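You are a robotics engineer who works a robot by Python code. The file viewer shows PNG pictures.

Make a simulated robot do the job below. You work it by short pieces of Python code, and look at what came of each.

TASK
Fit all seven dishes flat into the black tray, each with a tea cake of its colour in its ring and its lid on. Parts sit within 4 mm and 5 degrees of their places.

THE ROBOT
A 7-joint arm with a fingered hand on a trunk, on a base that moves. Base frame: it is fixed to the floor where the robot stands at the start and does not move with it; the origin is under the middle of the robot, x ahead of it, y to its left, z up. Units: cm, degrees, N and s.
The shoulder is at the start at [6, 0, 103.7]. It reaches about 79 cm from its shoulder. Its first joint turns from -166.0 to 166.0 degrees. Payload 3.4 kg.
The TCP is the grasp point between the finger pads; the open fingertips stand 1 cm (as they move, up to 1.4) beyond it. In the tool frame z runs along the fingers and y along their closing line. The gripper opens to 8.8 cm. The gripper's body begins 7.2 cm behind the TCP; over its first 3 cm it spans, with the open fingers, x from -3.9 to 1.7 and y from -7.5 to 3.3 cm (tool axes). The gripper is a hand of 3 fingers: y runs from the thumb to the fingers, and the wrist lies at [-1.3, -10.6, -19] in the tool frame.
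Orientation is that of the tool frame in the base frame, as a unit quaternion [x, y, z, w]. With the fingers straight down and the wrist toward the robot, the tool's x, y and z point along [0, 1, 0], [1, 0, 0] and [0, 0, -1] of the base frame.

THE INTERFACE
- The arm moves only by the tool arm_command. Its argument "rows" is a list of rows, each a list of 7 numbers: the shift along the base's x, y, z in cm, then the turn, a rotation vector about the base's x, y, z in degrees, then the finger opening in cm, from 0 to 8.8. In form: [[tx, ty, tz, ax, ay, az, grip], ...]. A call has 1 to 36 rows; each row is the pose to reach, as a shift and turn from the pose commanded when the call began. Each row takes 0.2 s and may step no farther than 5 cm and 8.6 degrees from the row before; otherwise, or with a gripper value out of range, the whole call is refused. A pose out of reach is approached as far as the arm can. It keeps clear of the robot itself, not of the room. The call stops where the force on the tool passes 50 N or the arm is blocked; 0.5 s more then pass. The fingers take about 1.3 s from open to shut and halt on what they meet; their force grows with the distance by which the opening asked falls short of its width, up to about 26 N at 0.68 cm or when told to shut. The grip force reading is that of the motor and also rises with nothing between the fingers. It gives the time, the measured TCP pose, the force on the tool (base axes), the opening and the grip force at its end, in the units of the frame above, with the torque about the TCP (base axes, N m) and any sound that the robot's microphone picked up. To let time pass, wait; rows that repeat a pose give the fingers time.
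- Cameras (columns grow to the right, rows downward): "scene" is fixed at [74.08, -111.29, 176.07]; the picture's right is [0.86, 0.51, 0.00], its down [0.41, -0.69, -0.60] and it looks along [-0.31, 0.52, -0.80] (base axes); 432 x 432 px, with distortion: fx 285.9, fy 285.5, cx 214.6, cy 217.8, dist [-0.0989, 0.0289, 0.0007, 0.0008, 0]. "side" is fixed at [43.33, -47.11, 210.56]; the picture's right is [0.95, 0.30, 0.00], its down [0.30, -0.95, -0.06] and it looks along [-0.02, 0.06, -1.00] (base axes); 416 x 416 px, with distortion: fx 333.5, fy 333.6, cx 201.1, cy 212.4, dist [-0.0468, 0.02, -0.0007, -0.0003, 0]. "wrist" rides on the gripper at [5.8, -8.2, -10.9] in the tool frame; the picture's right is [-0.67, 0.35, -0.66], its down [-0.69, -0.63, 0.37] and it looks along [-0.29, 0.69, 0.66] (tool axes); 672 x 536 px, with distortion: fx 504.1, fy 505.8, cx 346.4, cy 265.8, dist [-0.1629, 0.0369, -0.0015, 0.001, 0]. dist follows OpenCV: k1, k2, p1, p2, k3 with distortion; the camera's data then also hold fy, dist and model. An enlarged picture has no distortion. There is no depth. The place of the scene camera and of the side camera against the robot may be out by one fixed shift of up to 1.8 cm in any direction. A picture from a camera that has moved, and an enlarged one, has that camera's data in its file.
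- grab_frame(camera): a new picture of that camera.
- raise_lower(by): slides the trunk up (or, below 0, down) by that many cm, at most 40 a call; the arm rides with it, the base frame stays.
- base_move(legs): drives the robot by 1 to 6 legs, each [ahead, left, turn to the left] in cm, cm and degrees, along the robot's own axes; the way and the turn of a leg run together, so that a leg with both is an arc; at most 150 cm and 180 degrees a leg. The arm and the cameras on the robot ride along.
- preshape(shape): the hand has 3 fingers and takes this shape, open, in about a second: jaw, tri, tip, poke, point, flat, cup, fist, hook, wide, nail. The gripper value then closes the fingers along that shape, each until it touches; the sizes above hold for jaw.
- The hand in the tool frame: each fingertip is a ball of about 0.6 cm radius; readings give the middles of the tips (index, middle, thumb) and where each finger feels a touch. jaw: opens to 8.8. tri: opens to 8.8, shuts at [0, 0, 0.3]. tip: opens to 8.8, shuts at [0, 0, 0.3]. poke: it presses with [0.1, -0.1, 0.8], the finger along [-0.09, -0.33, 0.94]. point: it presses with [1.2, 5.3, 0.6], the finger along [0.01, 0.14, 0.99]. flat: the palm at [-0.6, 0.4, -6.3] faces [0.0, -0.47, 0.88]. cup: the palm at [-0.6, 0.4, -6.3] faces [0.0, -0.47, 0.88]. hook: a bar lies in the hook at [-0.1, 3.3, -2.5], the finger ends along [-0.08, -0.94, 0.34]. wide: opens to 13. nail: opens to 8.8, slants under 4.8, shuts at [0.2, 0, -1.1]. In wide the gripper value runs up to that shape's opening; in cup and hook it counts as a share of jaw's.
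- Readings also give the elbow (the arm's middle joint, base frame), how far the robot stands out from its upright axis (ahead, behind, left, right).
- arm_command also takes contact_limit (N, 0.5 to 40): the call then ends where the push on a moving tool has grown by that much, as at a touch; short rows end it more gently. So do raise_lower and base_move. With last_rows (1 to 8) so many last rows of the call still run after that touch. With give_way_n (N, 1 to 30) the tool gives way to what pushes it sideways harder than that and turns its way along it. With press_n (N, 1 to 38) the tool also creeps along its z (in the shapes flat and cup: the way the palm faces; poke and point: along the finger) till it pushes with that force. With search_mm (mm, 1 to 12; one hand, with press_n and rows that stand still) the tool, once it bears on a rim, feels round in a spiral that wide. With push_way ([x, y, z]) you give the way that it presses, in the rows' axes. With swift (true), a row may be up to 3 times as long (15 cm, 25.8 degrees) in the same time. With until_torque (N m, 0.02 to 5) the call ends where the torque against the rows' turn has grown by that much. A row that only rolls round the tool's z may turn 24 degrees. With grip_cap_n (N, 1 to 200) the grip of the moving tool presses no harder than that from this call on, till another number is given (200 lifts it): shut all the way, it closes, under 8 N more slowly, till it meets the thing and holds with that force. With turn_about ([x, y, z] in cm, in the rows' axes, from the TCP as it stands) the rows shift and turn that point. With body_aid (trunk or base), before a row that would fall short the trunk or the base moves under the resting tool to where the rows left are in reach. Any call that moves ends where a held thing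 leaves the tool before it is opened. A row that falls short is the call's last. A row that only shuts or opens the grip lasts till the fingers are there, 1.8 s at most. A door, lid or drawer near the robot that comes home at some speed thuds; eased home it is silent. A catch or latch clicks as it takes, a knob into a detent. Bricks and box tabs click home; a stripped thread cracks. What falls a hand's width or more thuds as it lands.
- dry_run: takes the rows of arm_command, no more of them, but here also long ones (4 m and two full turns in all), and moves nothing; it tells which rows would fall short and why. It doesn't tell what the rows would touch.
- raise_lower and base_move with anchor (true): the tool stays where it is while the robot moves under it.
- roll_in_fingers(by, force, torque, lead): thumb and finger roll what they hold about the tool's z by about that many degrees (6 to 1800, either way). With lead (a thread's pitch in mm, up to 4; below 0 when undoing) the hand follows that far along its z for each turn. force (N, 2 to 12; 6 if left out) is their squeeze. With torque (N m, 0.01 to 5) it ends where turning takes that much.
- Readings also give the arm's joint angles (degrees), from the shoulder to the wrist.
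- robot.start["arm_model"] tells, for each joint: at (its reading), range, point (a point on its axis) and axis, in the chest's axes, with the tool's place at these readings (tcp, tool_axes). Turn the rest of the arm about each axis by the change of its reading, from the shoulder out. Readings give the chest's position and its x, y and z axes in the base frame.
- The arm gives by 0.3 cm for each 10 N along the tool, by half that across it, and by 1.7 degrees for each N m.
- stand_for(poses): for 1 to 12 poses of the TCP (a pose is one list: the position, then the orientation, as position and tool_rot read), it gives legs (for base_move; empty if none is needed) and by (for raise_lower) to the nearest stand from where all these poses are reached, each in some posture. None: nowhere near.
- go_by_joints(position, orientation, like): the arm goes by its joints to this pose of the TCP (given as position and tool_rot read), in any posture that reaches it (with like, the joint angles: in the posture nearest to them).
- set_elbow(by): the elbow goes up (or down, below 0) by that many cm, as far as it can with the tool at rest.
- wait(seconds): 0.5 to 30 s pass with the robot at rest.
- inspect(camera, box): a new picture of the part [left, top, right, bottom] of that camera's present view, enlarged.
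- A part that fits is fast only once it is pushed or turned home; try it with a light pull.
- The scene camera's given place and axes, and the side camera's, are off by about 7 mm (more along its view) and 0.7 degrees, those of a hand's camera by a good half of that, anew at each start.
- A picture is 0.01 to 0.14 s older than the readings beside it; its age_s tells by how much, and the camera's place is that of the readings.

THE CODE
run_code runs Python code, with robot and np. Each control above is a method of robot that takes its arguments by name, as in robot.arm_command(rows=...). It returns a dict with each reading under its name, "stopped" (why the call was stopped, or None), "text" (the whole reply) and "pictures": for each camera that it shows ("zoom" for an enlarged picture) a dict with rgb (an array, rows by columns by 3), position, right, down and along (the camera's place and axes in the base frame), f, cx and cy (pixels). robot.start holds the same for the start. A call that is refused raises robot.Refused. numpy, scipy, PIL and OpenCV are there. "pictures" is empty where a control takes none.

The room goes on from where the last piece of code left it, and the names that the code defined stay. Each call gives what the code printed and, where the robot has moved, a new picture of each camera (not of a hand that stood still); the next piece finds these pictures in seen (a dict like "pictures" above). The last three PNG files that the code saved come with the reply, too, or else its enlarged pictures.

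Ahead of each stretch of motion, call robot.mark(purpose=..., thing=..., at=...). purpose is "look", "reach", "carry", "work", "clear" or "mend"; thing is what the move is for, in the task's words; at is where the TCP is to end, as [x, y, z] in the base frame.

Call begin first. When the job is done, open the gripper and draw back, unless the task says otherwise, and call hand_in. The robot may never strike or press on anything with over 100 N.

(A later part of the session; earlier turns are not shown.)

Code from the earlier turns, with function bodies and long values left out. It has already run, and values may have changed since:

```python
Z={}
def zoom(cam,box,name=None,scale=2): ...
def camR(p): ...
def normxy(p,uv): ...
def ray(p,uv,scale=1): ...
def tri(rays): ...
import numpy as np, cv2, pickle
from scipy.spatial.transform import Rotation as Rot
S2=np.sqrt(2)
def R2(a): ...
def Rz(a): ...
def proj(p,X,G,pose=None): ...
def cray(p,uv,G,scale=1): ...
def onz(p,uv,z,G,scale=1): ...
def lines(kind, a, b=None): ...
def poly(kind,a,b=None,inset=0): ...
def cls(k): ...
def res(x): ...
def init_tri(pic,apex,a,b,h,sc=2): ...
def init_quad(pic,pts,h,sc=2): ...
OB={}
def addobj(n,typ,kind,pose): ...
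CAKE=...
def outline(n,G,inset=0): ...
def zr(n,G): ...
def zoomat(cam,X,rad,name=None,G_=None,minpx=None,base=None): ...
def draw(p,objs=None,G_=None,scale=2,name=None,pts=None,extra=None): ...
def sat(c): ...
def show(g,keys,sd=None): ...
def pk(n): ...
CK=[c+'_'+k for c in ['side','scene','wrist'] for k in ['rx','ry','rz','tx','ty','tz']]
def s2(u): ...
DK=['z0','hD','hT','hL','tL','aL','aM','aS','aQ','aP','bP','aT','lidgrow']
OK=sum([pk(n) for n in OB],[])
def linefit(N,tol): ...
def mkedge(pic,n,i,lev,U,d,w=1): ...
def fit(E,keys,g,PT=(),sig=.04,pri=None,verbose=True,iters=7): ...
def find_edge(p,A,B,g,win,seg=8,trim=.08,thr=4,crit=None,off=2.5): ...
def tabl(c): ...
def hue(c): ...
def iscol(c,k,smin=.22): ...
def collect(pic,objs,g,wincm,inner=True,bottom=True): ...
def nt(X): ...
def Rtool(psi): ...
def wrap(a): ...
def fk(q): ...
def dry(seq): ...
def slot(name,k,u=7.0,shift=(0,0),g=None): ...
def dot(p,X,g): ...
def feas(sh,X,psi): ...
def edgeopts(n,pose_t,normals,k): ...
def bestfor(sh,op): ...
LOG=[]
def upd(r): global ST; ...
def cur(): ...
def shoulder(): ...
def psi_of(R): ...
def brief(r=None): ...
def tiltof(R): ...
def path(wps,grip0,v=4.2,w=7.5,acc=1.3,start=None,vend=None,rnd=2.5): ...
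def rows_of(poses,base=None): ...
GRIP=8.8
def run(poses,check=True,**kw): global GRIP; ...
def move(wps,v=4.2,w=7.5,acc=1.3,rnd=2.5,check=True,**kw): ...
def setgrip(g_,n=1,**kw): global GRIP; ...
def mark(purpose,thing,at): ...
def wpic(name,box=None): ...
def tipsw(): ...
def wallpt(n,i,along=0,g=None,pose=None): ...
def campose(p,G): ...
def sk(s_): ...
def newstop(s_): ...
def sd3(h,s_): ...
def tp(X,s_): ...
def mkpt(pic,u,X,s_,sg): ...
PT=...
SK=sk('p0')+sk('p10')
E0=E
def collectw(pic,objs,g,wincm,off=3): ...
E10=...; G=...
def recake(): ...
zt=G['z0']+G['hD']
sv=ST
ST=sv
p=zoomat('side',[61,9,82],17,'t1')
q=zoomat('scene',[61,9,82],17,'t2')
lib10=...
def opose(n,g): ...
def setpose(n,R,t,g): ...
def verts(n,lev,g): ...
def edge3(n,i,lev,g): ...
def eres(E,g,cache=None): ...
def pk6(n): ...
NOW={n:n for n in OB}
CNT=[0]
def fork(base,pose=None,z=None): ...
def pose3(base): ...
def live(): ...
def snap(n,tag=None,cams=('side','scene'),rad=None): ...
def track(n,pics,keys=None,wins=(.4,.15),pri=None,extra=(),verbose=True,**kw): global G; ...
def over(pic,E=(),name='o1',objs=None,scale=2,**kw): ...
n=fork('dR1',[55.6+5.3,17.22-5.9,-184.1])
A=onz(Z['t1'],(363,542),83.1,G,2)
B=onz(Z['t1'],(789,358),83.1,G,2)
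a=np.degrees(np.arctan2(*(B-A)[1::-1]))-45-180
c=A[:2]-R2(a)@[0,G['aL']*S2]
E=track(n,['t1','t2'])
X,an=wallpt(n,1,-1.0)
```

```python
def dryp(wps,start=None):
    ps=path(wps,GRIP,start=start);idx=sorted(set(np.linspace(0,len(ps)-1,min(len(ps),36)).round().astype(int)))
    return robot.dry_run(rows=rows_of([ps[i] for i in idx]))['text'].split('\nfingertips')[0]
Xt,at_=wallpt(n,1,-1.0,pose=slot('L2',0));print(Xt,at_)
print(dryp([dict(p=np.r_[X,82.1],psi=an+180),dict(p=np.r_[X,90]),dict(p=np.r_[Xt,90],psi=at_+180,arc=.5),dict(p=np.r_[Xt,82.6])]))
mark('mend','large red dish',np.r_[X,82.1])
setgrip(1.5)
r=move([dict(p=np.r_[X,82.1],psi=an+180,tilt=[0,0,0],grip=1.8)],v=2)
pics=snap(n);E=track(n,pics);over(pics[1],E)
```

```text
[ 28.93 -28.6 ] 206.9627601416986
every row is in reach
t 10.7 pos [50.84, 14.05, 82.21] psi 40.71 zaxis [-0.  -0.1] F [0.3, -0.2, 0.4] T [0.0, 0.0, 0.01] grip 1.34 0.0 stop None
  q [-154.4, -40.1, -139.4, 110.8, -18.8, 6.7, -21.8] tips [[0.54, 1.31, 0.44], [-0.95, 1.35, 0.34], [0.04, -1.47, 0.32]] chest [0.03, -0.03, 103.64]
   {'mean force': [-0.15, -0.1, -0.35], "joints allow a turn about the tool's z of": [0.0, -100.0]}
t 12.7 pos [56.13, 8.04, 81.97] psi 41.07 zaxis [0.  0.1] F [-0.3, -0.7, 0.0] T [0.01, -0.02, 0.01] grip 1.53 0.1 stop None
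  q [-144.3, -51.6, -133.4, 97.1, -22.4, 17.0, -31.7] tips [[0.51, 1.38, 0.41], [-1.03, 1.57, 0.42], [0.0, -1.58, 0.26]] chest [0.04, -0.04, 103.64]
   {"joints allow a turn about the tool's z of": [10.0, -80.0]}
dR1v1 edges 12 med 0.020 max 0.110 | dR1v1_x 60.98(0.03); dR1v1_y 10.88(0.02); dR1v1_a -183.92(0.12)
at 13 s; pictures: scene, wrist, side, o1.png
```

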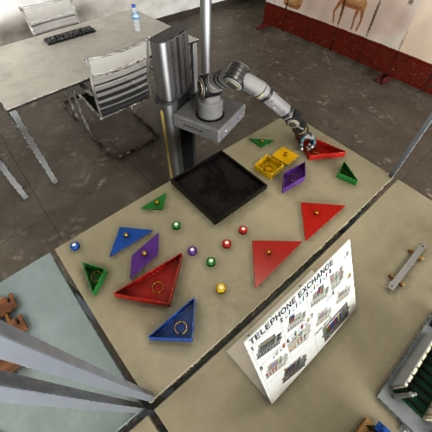

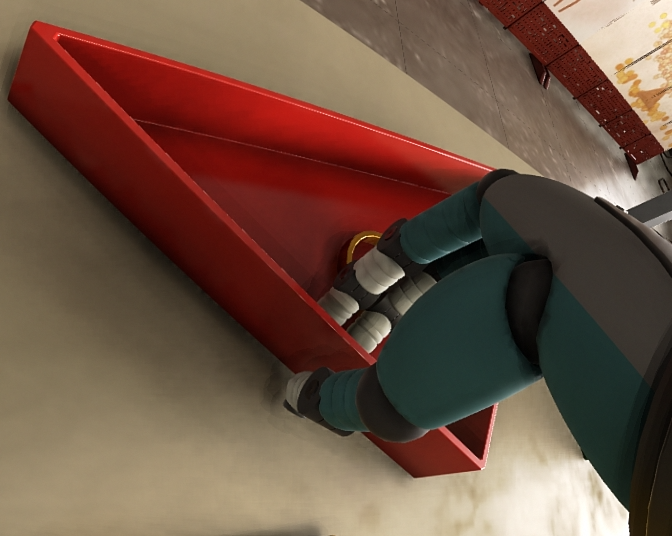

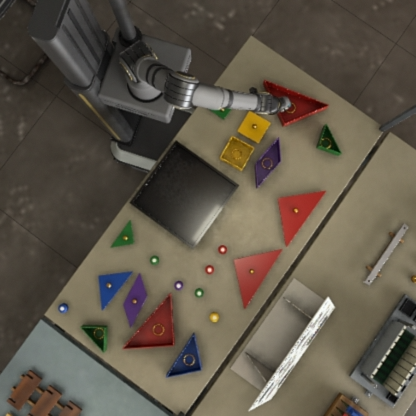

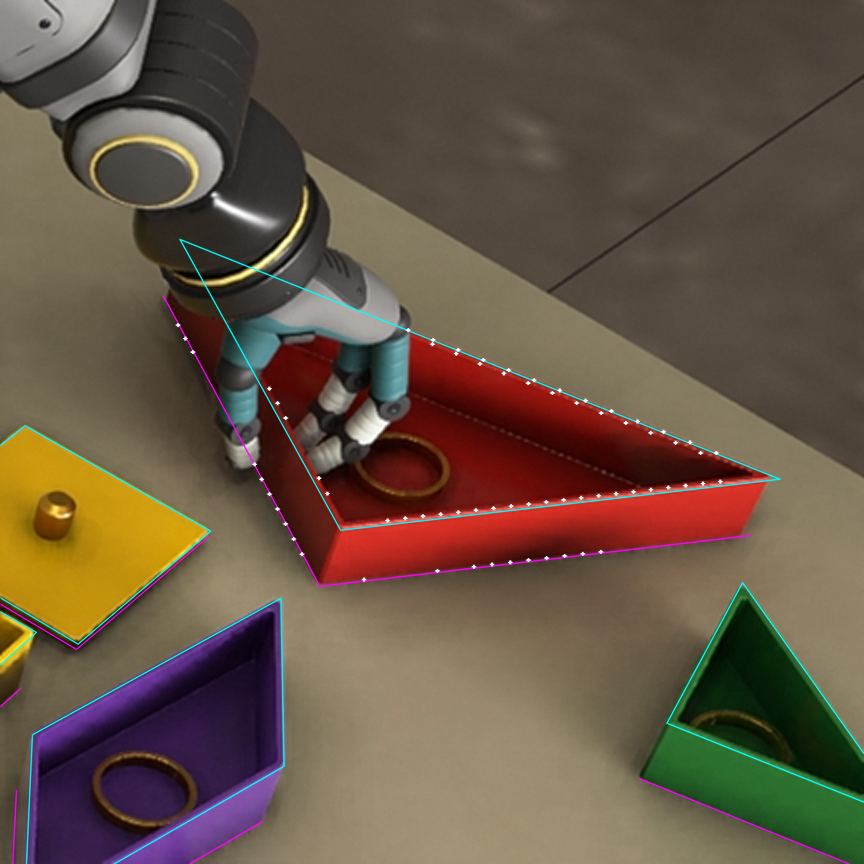

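```python
lib11=r'''
def meas(): return np.array(ST['position'],float),Rot.from_quat(ST['tool_rot'])
def cur(): return CMD[0].copy(),CMD[1]
def fuse(k=None):
    p,R=meas();CMD[2]+=1;k=k or max(1/CMD[2],.15)
    CMD[0]=CMD[0]+k*(p-CMD[0]);CMD[1]=Rot.from_rotvec(k*(R*CMD[1].inv()).as_rotvec())*CMD[1]
def resync():
    CMD[0],CMD[1]=meas();CMD[2]=1
def run(poses,check=True,free=True,**kw):
    global GRIP
    r=None
    if check:
        idx=sorted(set(np.linspace(0,len(poses)-1,min(len(poses),36)).round().astype(int)))
        d=robot.dry_run(rows=rows_of([poses[i] for i in idx]))
        if 'every row is in reach' not in d['text']:raise RuntimeError(d['text'])
    for i in range(0,len(poses),36):
        ch=poses[i:i+36];r=upd(robot.arm_command(rows=rows_of(ch),**kw));GRIP=ch[-1][2];CMD[0],CMD[1]=ch[-1][0].copy(),ch[-1][1]
        if r['stopped']:break
    d=meas()[0]-CMD[0]
    if r['stopped'] or 'press_n' in kw or 'give_way_n' in kw:print('  resync; off by',d);resync()
    else:
        print('  reading-cmd',d)
        if free:fuse()
    return r
def tipsw():
    p,R=meas();return p+R.apply(np.array(ST['fingertips']))
def wset(tag,boxes=((0,0,336,268),(0,230,384,536),(200,60,520,315),(290,250,650,536))):
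    s_=newstop('p'+tag);out=[]
    for j,b in enumerate(boxes):
        nm='w%s_%d'%(tag,j);wpic(nm,b)['stop']=s_;out.append(nm)
    return s_,out
def hold(n):
    global HELD
    R,t=opose(n,G);p,Rt_=cur();M=Rt_.as_matrix();HELD=(M.T@R,M.T@(t-p))
def heldpose(n,pose=None):
    p,Rt_=pose or cur();M=Rt_.as_matrix();setpose(n,M@HELD[0],p+M@HELD[1],G)
def toolfor(x,y,a,z):
    """tool pose that holds the part level at this pose (z: its underside)"""
    M=Rz(a)@HELD[0].T;return np.array([x,y,z])-M@HELD[1],Rot.from_matrix(M)
def wp(pose,dz=0,**kw):
    return dict(p=pose[0]+[0,0,dz],psi=psi_of(pose[1]),tilt=tiltof(pose[1]),**kw)
'''
open('lib11.py','w').write(lib11);exec(lib11)
rd=[np.array(l['position']) for l in LOG]
s1=np.array([51.38,13.93,89.94])-rd[0];s2_=s1+np.array([50.71,14.3,82.08])-rd[1];s3=s2_+np.array([56.06,8.02,82.1])-rd[4]
c0=np.array([rd[0],rd[1]-s1,rd[2]-s2_,rd[3]-s2_,rd[4]-s2_,rd[5]-s3]);print(c0,c0.std(0))
CMD=[c0.mean(0)+s3,meas()[1],6];print(CMD[0])
s_,wp11=wset('11');E11=sum([collectw(p,[n],G,.25) for p in wp11],[])+E
G,sd=fit(E0+E10+E11,CK+DK+OK+SK+sk(s_)+pk(n),G,PT)
E11=sum([collectw(p,[n],G,.1) for p in wp11],[])+E
G,sd=fit(E0+E10+E11,CK+DK+OK+SK+sk(s_)+pk(n),G,PT)
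show(G,CK,sd);show(G,DK,sd);show(G,sk(s_)+pk(n)+pk('tray'))
ECAL=E0+E10+E11;KCAL=CK+DK+OK+SK+sk(s_)+pk(n)
mark('reach','large red dish',cur()[0])
setgrip(0,2)
hold(n);n=fork('dR1')
mark('carry','large red dish',np.r_[Xt,82.6])
r=move([dict(p=cur()[0]+[0,0,6.5])],v=2.5,acc=.8)
heldpose(n);pics=snap(n);over(pics[0],name='o1');over(pics[1],name='o2')
```

```text
[[  1.98 -34.63 106.86]
 [  1.87 -34.41 106.82]
 [  1.98 -34.56 106.86]
 [  1.97 -34.52 106.83]
 [  2.   -34.66 106.95]
 [  2.07 -34.64 106.82]] [0.06 0.09 0.04]
[56.04  8.11 82.01]
edges 208 med|r| 0.012 p90 0.037 pts [ 0.7  0.3  0.   0.1 -0.7 -0.4  0.6 -0.3  0.6 -0.   1.3 -1.3 -0.5 -0.4 -0.7  0.3  0.6 -0.1 -0.4 -1.3 -0.2  0.4 -0.4  0.3]
edges 207 med|r| 0.013 p90 0.037 pts [ 0.7  0.3  0.   0.1 -0.7 -0.4  0.6 -0.3  0.6 -0.   1.3 -1.3 -0.5 -0.4 -0.7  0.3  0.6 -0.1 -0.4 -1.3 -0.2  0.4 -0.4  0.3]
side_rx -0.23(0.08); side_ry 0.22(0.08); side_rz 0.15(0.08); side_tx -0.25(0.22); side_ty 0.08(0.19); side_tz 1.66(0.19); scene_rx 0.99(0.04); scene_ry -0.13(0.07); scene_rz 0.80(0.07); scene_tx 0.65(0.22); scene_ty 0.15(0.14); scene_tz 2.75(0.23); wrist_rx 0.10(0.09); wrist_ry 0.19(0.07); wrist_rz 0.21(0.08); wrist_tx 0.04(0.06); wrist_ty 0.00(0.05); wrist_tz -1.49(0.07)
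z0 79.98(0.09); hD 3.10(0.02); hT 2.54(0.03); hL 0.78(0.03); aL 5.75(0.01); aM 4.03(0.01); aS 2.84(0.01); aQ 4.89(0.01); aP 3.43(0.02); bP 4.88(0.02); aT 15.04(0.03); lidgrow -0.04(0.01); wD 0.29(0.01)
p11_dx 0.02; p11_dy 0.02; p11_dz -0.00; p11_ax -0.00; p11_ay -0.01; p11_az 0.01; dR1v1_x 60.95; dR1v1_y 10.87; dR1v1_a -183.97; tray_x 31.83; tray_y -34.75; tray_a -18.03
t 14.1 pos [56.13, 8.04, 81.94] psi 41.07 zaxis [0.2 0.2] F [-0.4, 0.0, 0.2] T [0.03, -0.03, -0.02] grip 0.0 26.3 stop None
  q [-144.3, -51.6, -133.5, 97.2, -22.3, 16.9, -31.7] tips [[0.53, 0.26, 0.32], [-1.2, 0.43, 0.15], [-0.03, -0.58, 0.23]] chest [0.04, -0.04, 103.64]
   {'mean force': [-0.11, -0.09, 0.23], 'touch': [[0.52, 0.0, 0.3], [-1.04, -0.02, 0.2], [0.02, -0.28, 0.25]], "joints allow a turn about the tool's z of": [10.0, -80.0]}
  reading-cmd [ 0.02 -0.16  0.13]
t 15.8 pos [56.06, 7.95, 88.64] psi 41.07 zaxis [ 0.1 -0. ] F [0.6, -0.5, -0.8] T [-0.06, 0.07, -0.01] grip 0.03 26.1 stop None
  q [-139.7, -44.3, -126.7, 97.1, -19.8, 25.1, -30.4] tips [[0.51, 0.41, 0.38], [-0.81, 0.57, 0.3], [-0.14, -0.51, 0.15]] chest [0.05, -0.04, 103.64]
   {'touch': [[0.52, 0.04, 0.14], [-0.71, 0.31, 0.2], [0.07, -0.15, 0.18]], "joints allow a turn about the tool's z of": [20.0, -80.0]}
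at 16 s; pictures: scene, wrist, side, o1.png, o2.png
```

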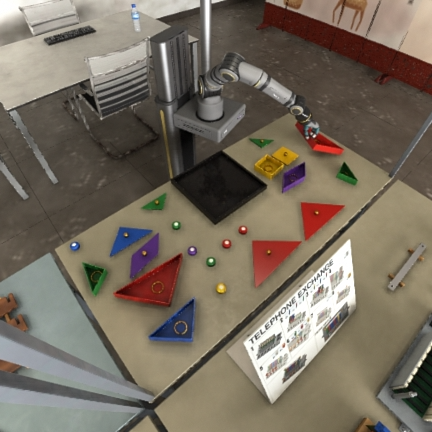

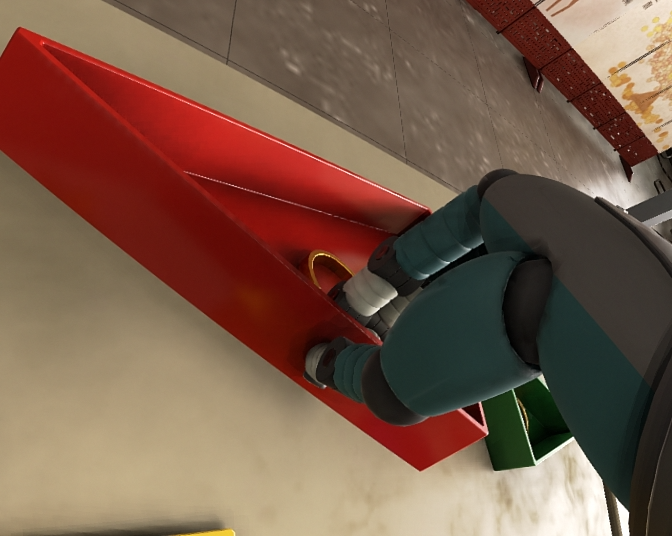

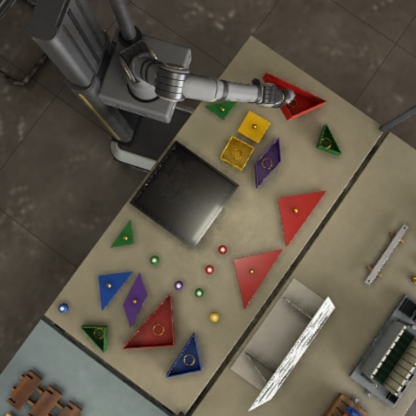

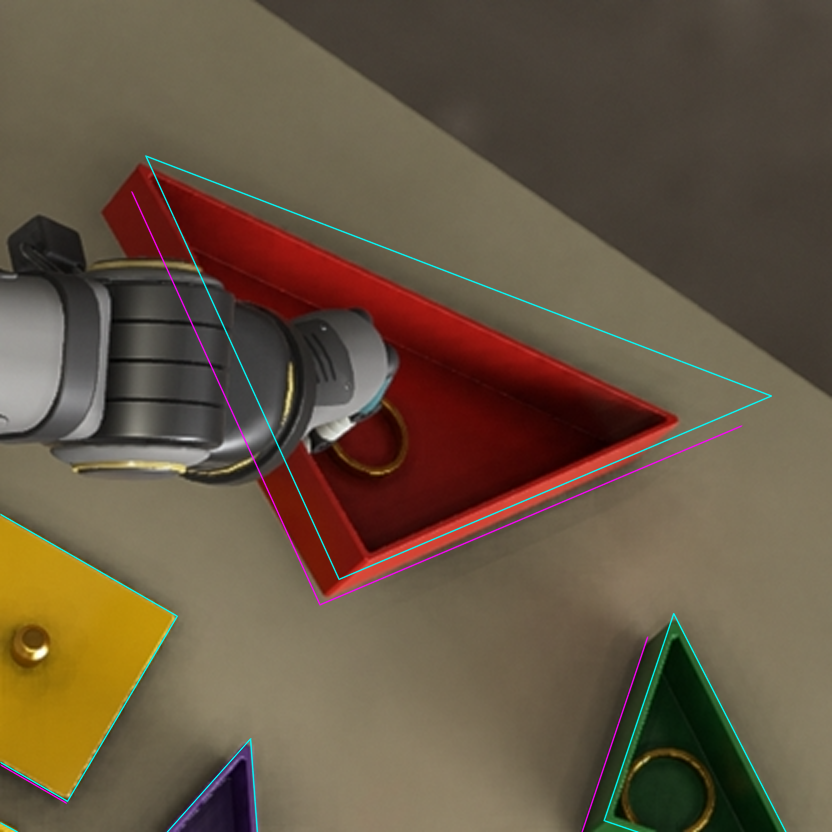

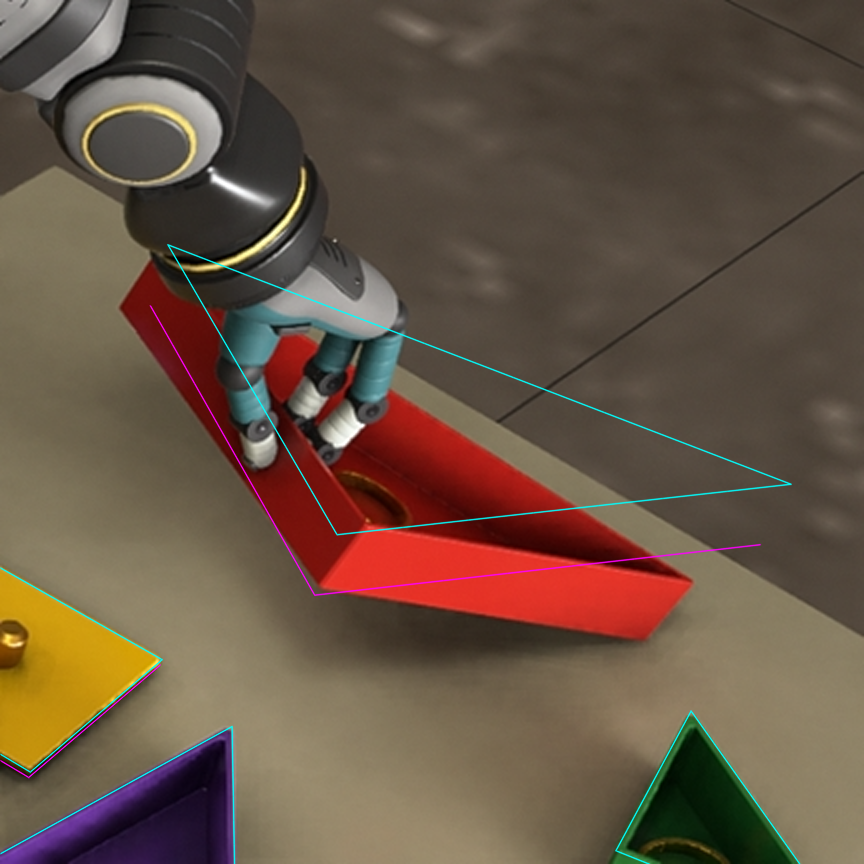

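```python
def tiltheld(n,ang):
    p,Rt_=cur();R,t=opose(n,G);piv=p+Rt_.apply([0,0,.25]);Q=Rot.from_rotvec(Rt_.apply([1,0,0])*ang,degrees=True).as_matrix()
    setpose(n,Q@R,piv+Q@(t-piv),G)
tiltheld(n,20);print(verts(n,0,G))
s_,wp12=wset('12')
E=track(n,pics,pk6(n),wins=(.8,.4,.2))
E=track(n,pics+wp12,pk6(n)+sk(s_),wins=(.3,.12))
print(verts(n,0,G));over(pics[1],E)
def inhand(n):
    R,t=opose(n,G);p,Rt_=cur();M=Rt_.as_matrix();z=M.T@R[:,2];print('dish up in tool: tilt about x %.1f about y %.1f'%(np.degrees(np.arctan2(z[1],-z[2])),np.degrees(np.arctan2(z[0],-z[2]))))
inhand(n)
q=wpic('tmp',[270,240,440,400]);draw(q,[n],name='o2')
zoomat('scene',cur()[0],3,'tmp2',minpx=36);draw(Z['tmp2'],[],name='o3')
```

```text
[[73.86 14.45 79.98]
 [47.05 17.15 86.68]
 [59.95  2.34 86.7 ]]
dR1v3 edges 10 med 0.021 max 0.106 | dR1v3_x 60.05(0.05); dR1v3_y 10.68(0.05); dR1v3_a 181.97(0.32); dR1v3_z 4.83(0.07); dR1v3_rx -15.04(0.26); dR1v3_ry 14.78(0.35)
dR1v3 edges 23 med 0.010 max 0.120 | dR1v3_x 60.03(0.04); dR1v3_y 10.68(0.04); dR1v3_a 182.09(0.23); dR1v3_z 4.84(0.04); dR1v3_rx -15.05(0.17); dR1v3_ry 14.85(0.20); p12_dx 0.04(0.04); p12_dy 0.01(0.05); p12_dz -0.03(0.05); p12_ax -0.00(0.06); p12_ay 0.01(0.06); p12_az -0.01(0.06)
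[[73.03 16.26 79.76]
 [46.24 16.21 87.05]
 [60.59  2.82 86.84]]
dish up in tool: tilt about x 21.2 about y 1.7
at 16 s; pictures: o1.png, o2.png, o3.png
```

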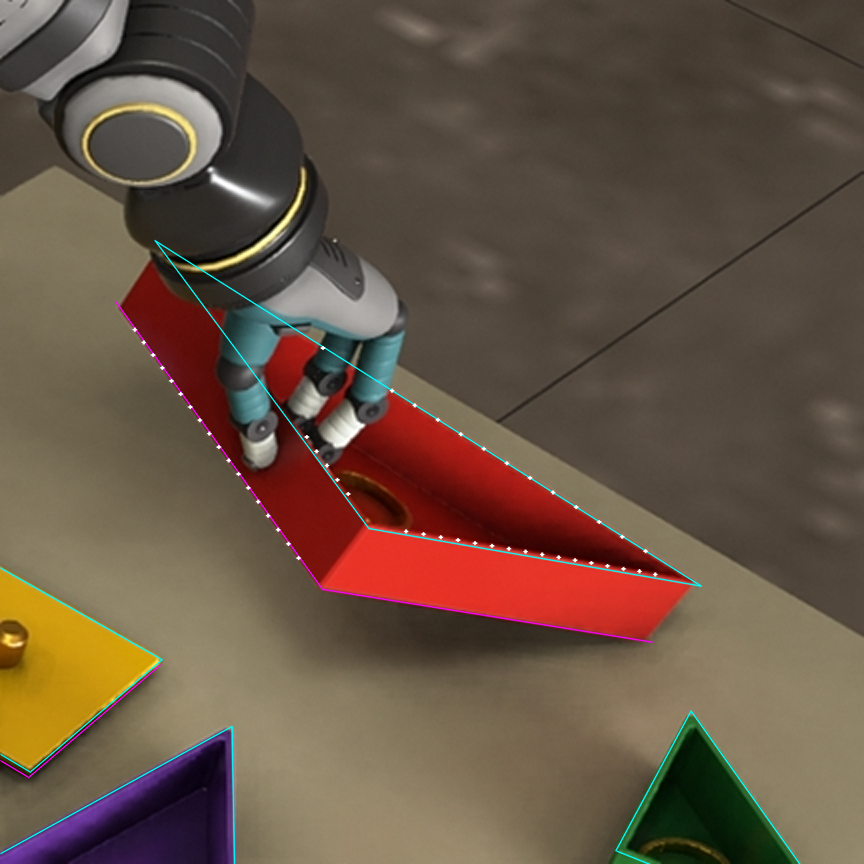

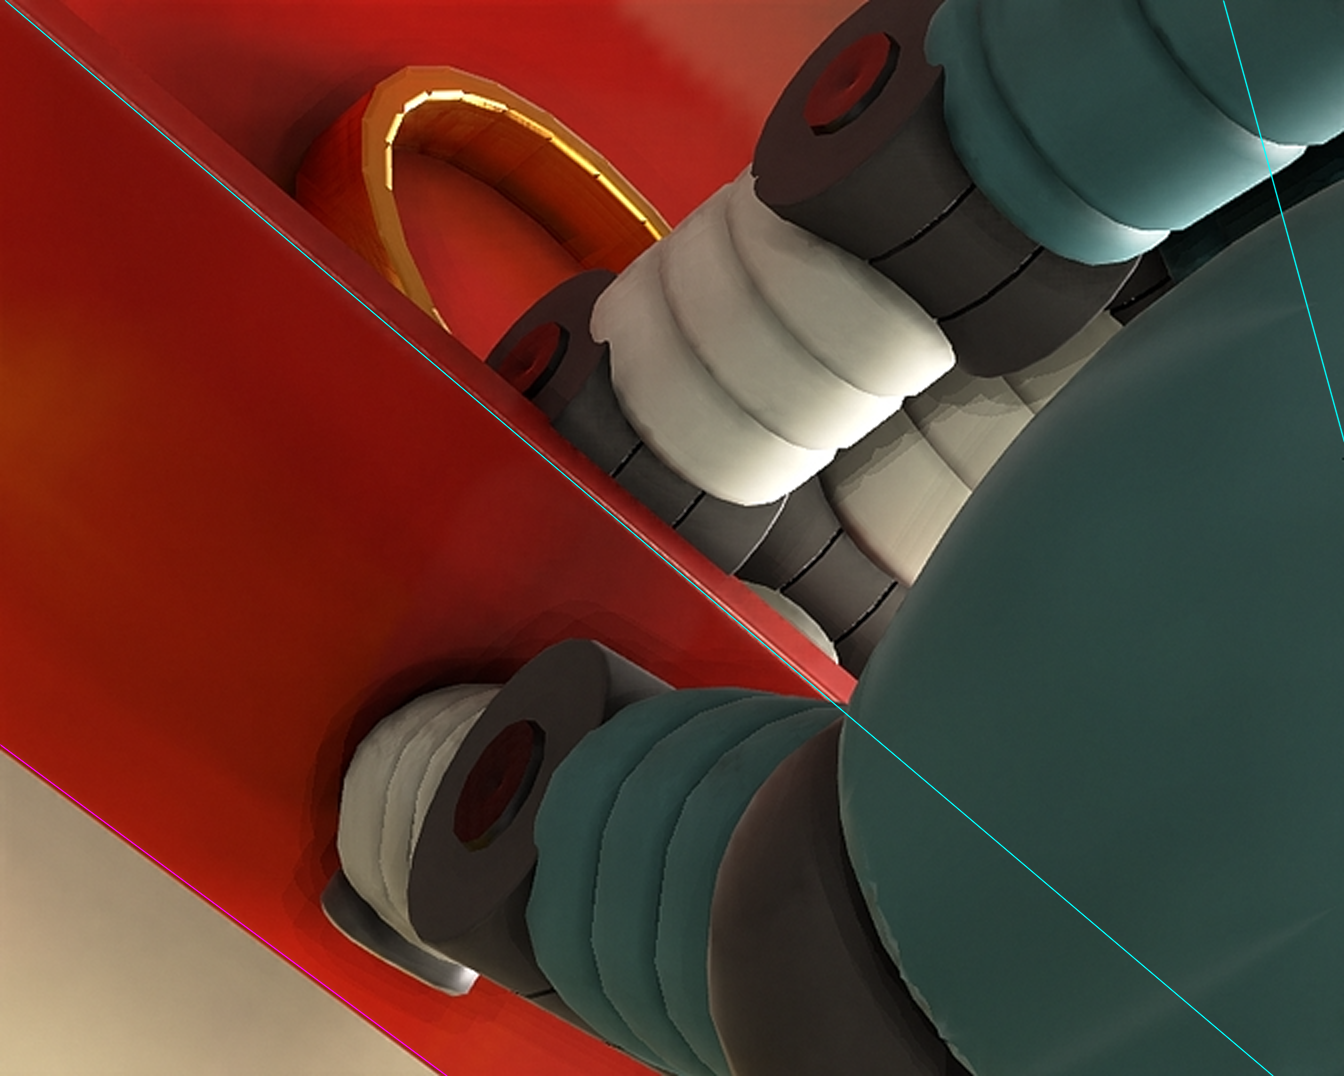

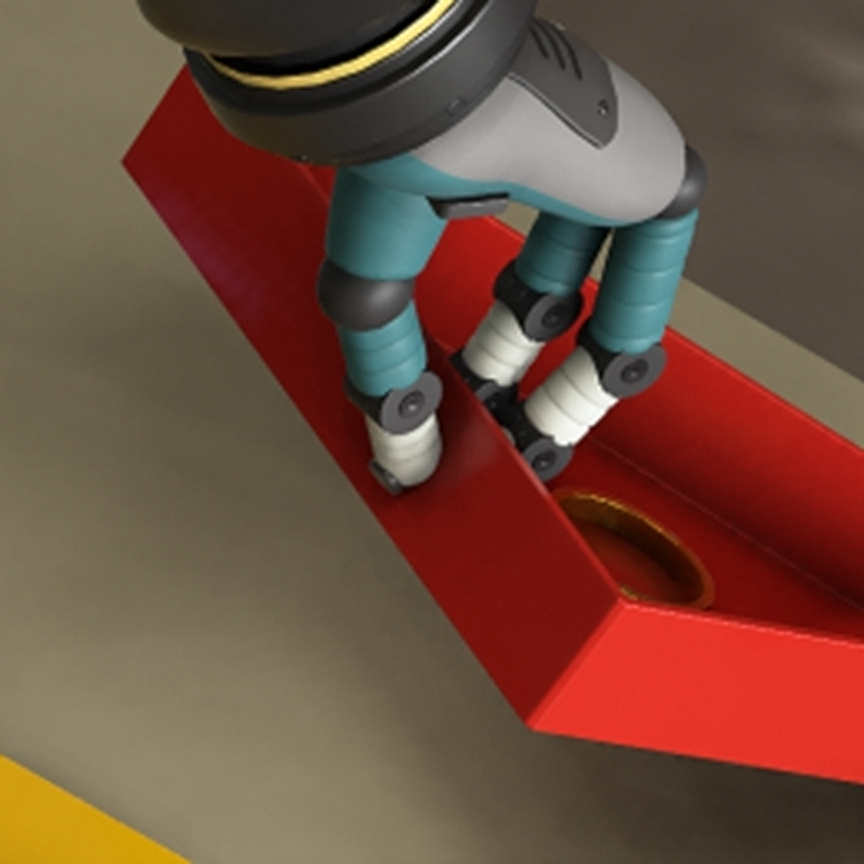

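```python
def lean(psi,ang):
    """ang>0 raises the finger side"""
    return ang*np.array([np.sin(np.radians(psi)),-np.cos(np.radians(psi)),0])
hold(n)
ps=psi_of(cur()[1])
print(dryp([dict(p=cur()[0]+[0,0,1],tilt=lean(ps,22)),dict(p=np.r_[Xt,89],psi=at_+180-5,tilt=lean(at_+180,22),arc=.5),dict(p=np.r_[Xt,82.6])]))
r=move([dict(p=cur()[0]+[0,0,0.5],tilt=lean(ps,22))],v=2.5,w=5,acc=.8)
heldpose(n);pics=snap(n);s_,wp13=wset('13')
E=track(n,pics,pk6(n),wins=(1,.5,.2))
E=track(n,pics+wp13,pk6(n)+sk(s_),wins=(.3,.12));inhand(n);print(verts(n,0,G));over(pics[1],E)
```

```text
every row is in reach
  reading-cmd [ 0.14 -0.06  0.01]
t 18.0 pos [56.18, 8.03, 89.04] psi 41.19 zaxis [16.2 13.9] F [0.5, 0.5, -3.2] T [-0.13, 0.11, -0.02] grip 0.0 25.2 stop None
  q [-118.8, -59.4, -110.9, 110.4, -22.4, 4.7, -44.9] tips [[0.5, 0.22, 0.2], [-1.05, 0.73, 0.37], [-0.41, -0.55, 0.16]] chest [0.04, -0.05, 103.64]
   {'touch': [[0.4, -0.07, 0.12], [-1.18, 0.5, 0.21], [-0.27, -0.22, 0.22]], "joints allow a turn about the tool's z of": [360.0, -160.0]}
dR1v3 edges 11 med 0.054 max 0.204 | dR1v3_x 59.76(0.05); dR1v3_y 12.34(0.05); dR1v3_a -161.29(0.29); dR1v3_z 6.34(0.06); dR1v3_rx -7.72(0.27); dR1v3_ry 1.43(0.43)
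dR1v3 edges 22 med 0.021 max 0.180 | dR1v3_x 59.76(0.03); dR1v3_y 12.35(0.03); dR1v3_a -161.29(0.21); dR1v3_z 6.34(0.04); dR1v3_rx -7.66(0.19); dR1v3_ry 0.87(0.21); p13_dx 0.06(0.05); p13_dy 0.02(0.05); p13_dz -0.03(0.05); p13_ax -0.01(0.06); p13_ay 0.02(0.06); p13_az -0.02(0.06)
dish up in tool: tilt about x 27.7 about y 5.8
[[71.06 22.15 84.83]
 [44.77 13.35 86.42]
 [62.38  4.72 87.31]]
at 18 s; pictures: scene, wrist, side, o1.png
```

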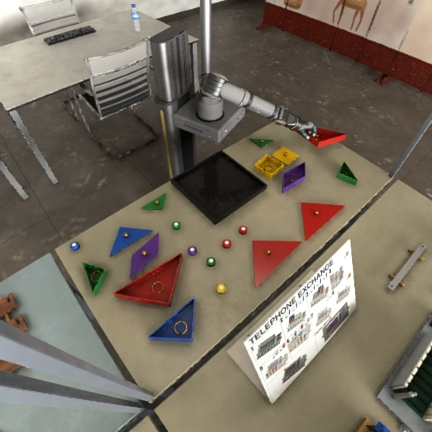

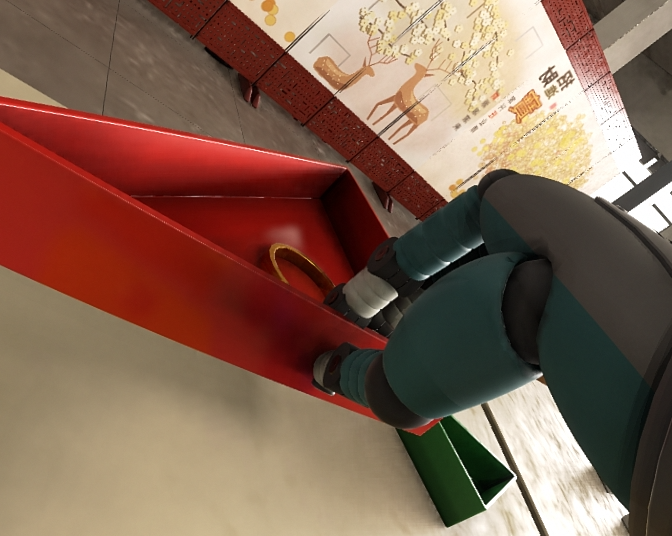

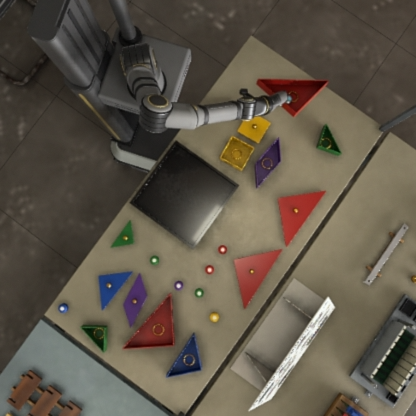

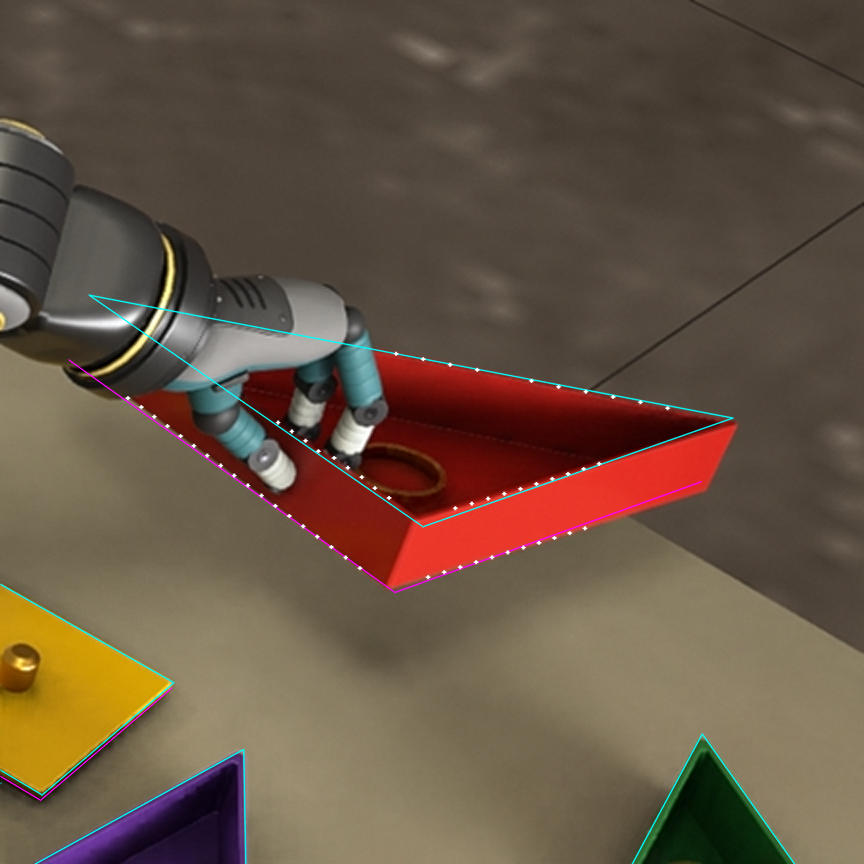

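```python
hold(n)
P1=np.array([51.6,10.6]);ps1=ps-8
mark('mend','large red dish',np.r_[P1,82.05])
r=move([dict(p=np.r_[P1,85.0],psi=ps1,tilt=lean(ps1,22)),dict(p=np.r_[P1,82.1],psi=ps1,tilt=lean(ps1,8),v=1.0)],v=2,w=4,acc=.6)
heldpose(n);print([round(G[k],1) for k in pk6(n)])
n=fork('dR1',[G[n+'_x']-.3,G[n+'_y']-.3,G[n+'_a']-4]);pics=snap(n)
E=track(n,pics,wins=(1.2,.6,.2));over(pics[1],E)
```

```text
reading-cmd [-0.02  0.01  0.03]
t 21.5 pos [51.58, 10.61, 82.13] psi 33.21 zaxis [6.7 4.5] F [0.5, 0.2, -1.3] T [0.0, -0.01, 0.09] grip 0.01 26.2 stop None
  q [-142.4, -41.9, -134.2, 117.9, -3.3, -6.2, -39.5] tips [[0.47, 0.18, 0.37], [-0.81, 0.5, 0.2], [-0.03, -0.58, 0.1]] chest [0.03, -0.03, 103.64]
   {'touch': [[0.52, -0.06, 0.19], [-0.87, 0.21, 0.18], [0.04, -0.31, 0.16]], "joints allow a turn about the tool's z of": [140.0, -140.0]}
[np.float64(55.2), np.float64(13.9), np.float64(-168.6), np.float64(-1.9), np.float64(-15.1), np.float64(13.6)]
dR1v6 edges 12 med 0.043 max 0.188 | dR1v6_x 56.33(0.04); dR1v6_y 13.71(0.02); dR1v6_a -181.61(0.15)
at 21 s; pictures: scene, wrist, side, o1.png
```

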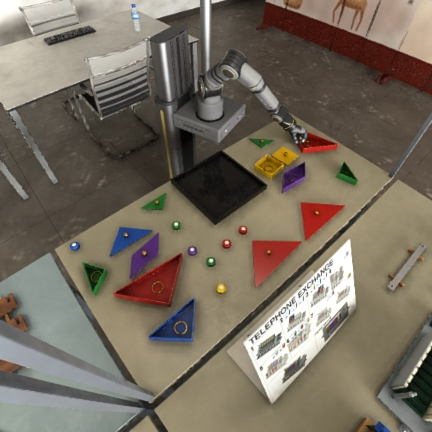

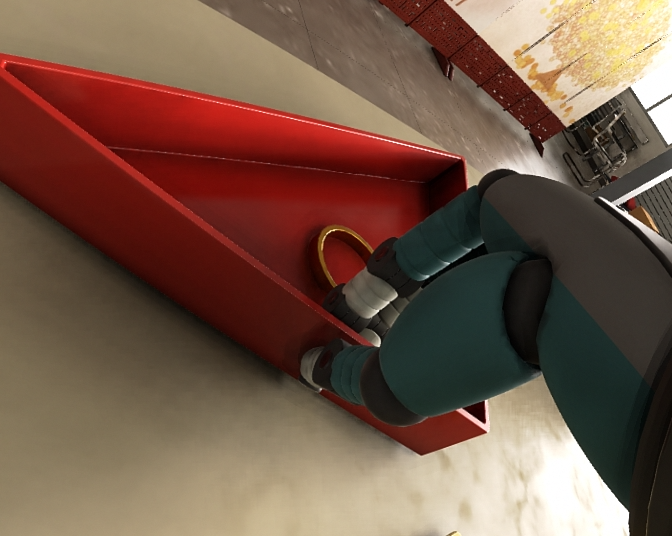

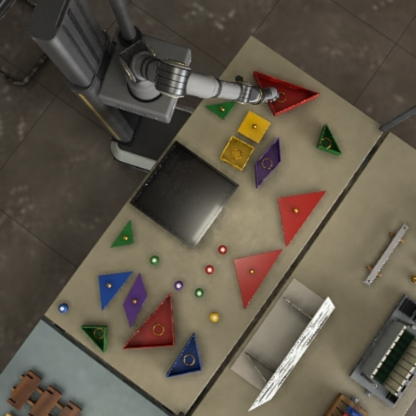

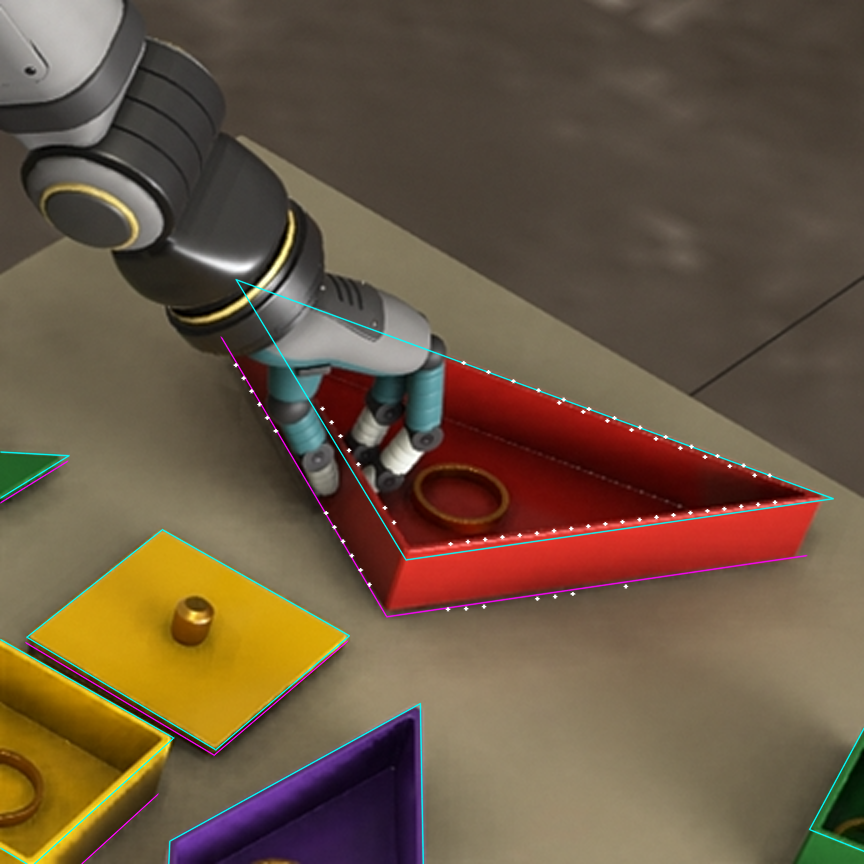

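```python
L=[l for l in LOG if l['t']==15.8][-1];pL=np.array(L['position']);RL=Rot.from_quat(L['tool_rot']).as_matrix()
def onplane(pic,u,x):
    o,d=cray(Z[pic],u,G,2);o=RL.T@(o-pL);d=RL.T@d;return o+d*(x-o[0])/d[0]
for x in [.5,.7,.9]:
    print(x,'thumb IP wrist',onplane('tmp',(500,783),x),'scene',onplane('tmp2',(412,404),-x),'tip scene',onplane('tmp2',(408,462),0))
print('index DIP',onplane('tmp',(533,358),1.2),'PIP',onplane('tmp',(852,84),1.3))
print('middle DIP',onplane('tmp2',(546,461),-1.6),'PIP',onplane('tmp2',(634,371),-1.9), 'thumb MCP',onplane('tmp2',(366,292),0))
print(L['fingertips'])
X2,an2=wallpt(n,2,1.0);print(X2,an2)
Xt2,at2=wallpt(n,2,1.0,pose=slot('L2',0));print(Xt2,at2)
for ln in [0,-8,-14]:
    print(ln,dryp([dict(p=np.r_[P1,87]),dict(p=np.r_[X2,87],psi=an2,tilt=lean(an2,ln)),dict(p=np.r_[X2,81.9]),dict(p=np.r_[X2,88]),dict(p=np.r_[Xt2,88],psi=at2,tilt=lean(at2,ln),arc=.5),dict(p=np.r_[Xt2,82.4])]))
```

```text
0.5 thumb IP wrist [ 0.5  -0.87 -0.8 ] scene [-0.5  -1.03 -1.49] tip scene [ 0.   -0.37  0.42]
0.7 thumb IP wrist [ 0.7  -1.16 -1.19] scene [-0.7  -1.15 -1.66] tip scene [ 0.   -0.37  0.42]
0.9 thumb IP wrist [ 0.9  -1.45 -1.58] scene [-0.9  -1.28 -1.83] tip scene [ 0.   -0.37  0.42]
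index DIP [ 1.2   1.39 -0.46] PIP [ 1.3   2.26 -2.38]
middle DIP [-1.6   1.7  -0.58] PIP [-1.9   2.74 -2.89] thumb MCP [ 0.   -2.54 -4.02]
[[0.51, 0.41, 0.38], [-0.81, 0.57, 0.3], [-0.14, -0.51, 0.15]]
[60.9  10.33] -46.610917068788154
[ 37.8  -31.49] 296.96635809772977
0 every row is in reach
-8 every row is in reach
-14 every row is in reach
at 21 s; pictures: scene, wrist, side
```

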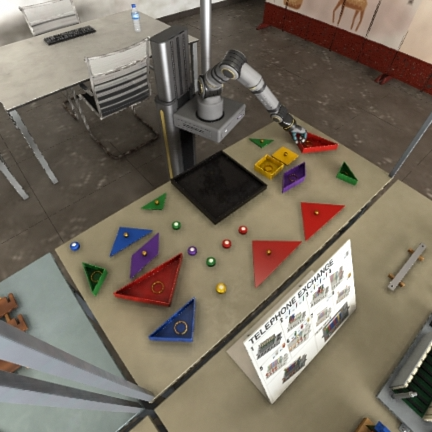

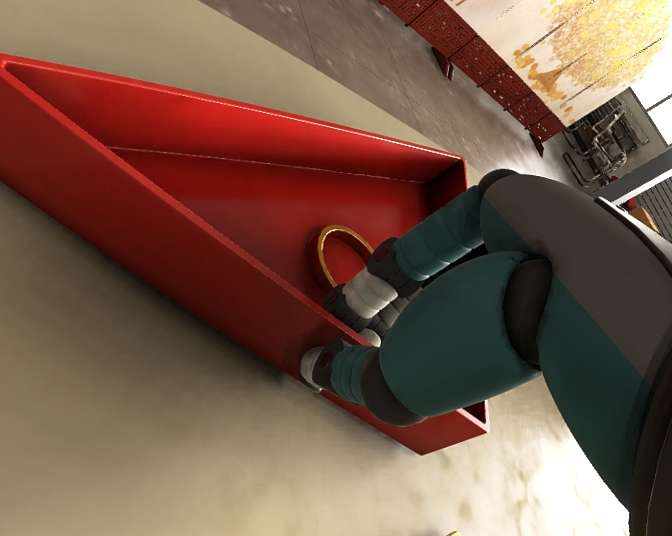

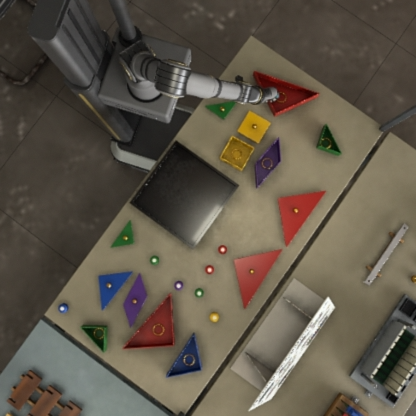

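```python
p=cur()[0]
run([(p+[0,0,-.2],cur()[1],0.0),(p+[0,0,-.2],cur()[1],1.8)],check=False,free=False);brief()
E=track(n,snap(n),wins=(.5,.2))
def dirv(a):return np.array([np.cos(np.radians(a)),np.sin(np.radians(a))])
X2,an2=wallpt(n,2,1.0);X2=X2+.08*dirv(an2)
mark('reach','large red dish',np.r_[X2,81.8])
r=move([dict(p=np.r_[P1,86.2],grip=2.2),dict(p=np.r_[X2,86.2],psi=an2,tilt=lean(an2,-18)),dict(p=np.r_[X2,81.8],v=1.6,grip=2.0)],v=3.5,rnd=2)
pics=snap(n);E=track(n,pics,wins=(.5,.2));over(pics[1],E)
```

```text
reading-cmd [-0.17 -0.1  -0.06]
t 23.0 pos [51.43, 10.5, 81.84] psi 33.02 zaxis [6.8 4.5] F [0.7, 0.1, -0.2] T [0.0, 0.03, 0.0] grip 1.73 0.1 stop None
  q [-142.4, -42.3, -134.4, 118.0, -3.4, -6.6, -39.6] tips [[0.45, 1.49, 0.3], [-0.88, 1.46, 0.27], [0.04, -1.54, 0.38]] chest [0.02, -0.04, 103.64]
   {"joints allow a turn about the tool's z of": [40.0, -140.0]}
dR1v6 edges 11 med 0.017 max 0.094 | dR1v6_x 56.39(0.03); dR1v6_y 13.33(0.02); dR1v6_a -184.11(0.16)
  reading-cmd [ 0.1   0.16 -0.05]
t 28.7 pos [60.97, 9.85, 81.75] psi -49.24 zaxis [-11.5  13.4] F [-0.4, 0.1, 0.0] T [0.04, -0.03, 0.03] grip 2.1 0.1 stop None
  q [-163.3, -74.9, -115.2, 61.7, 96.3, -76.1, -87.6] tips [[0.52, 1.58, 0.31], [-0.9, 1.73, 0.32], [-0.06, -1.74, 0.29]] chest [0.06, -0.02, 103.62]
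   {"joints allow a turn about the tool's z of": [0.0, -70.0]}
dR1v6 edges 10 med 0.022 max 0.103 | dR1v6_x 56.40(0.03); dR1v6_y 13.33(0.03); dR1v6_a -184.15(0.18)
at 29 s; pictures: scene, wrist, side, o1.png
```

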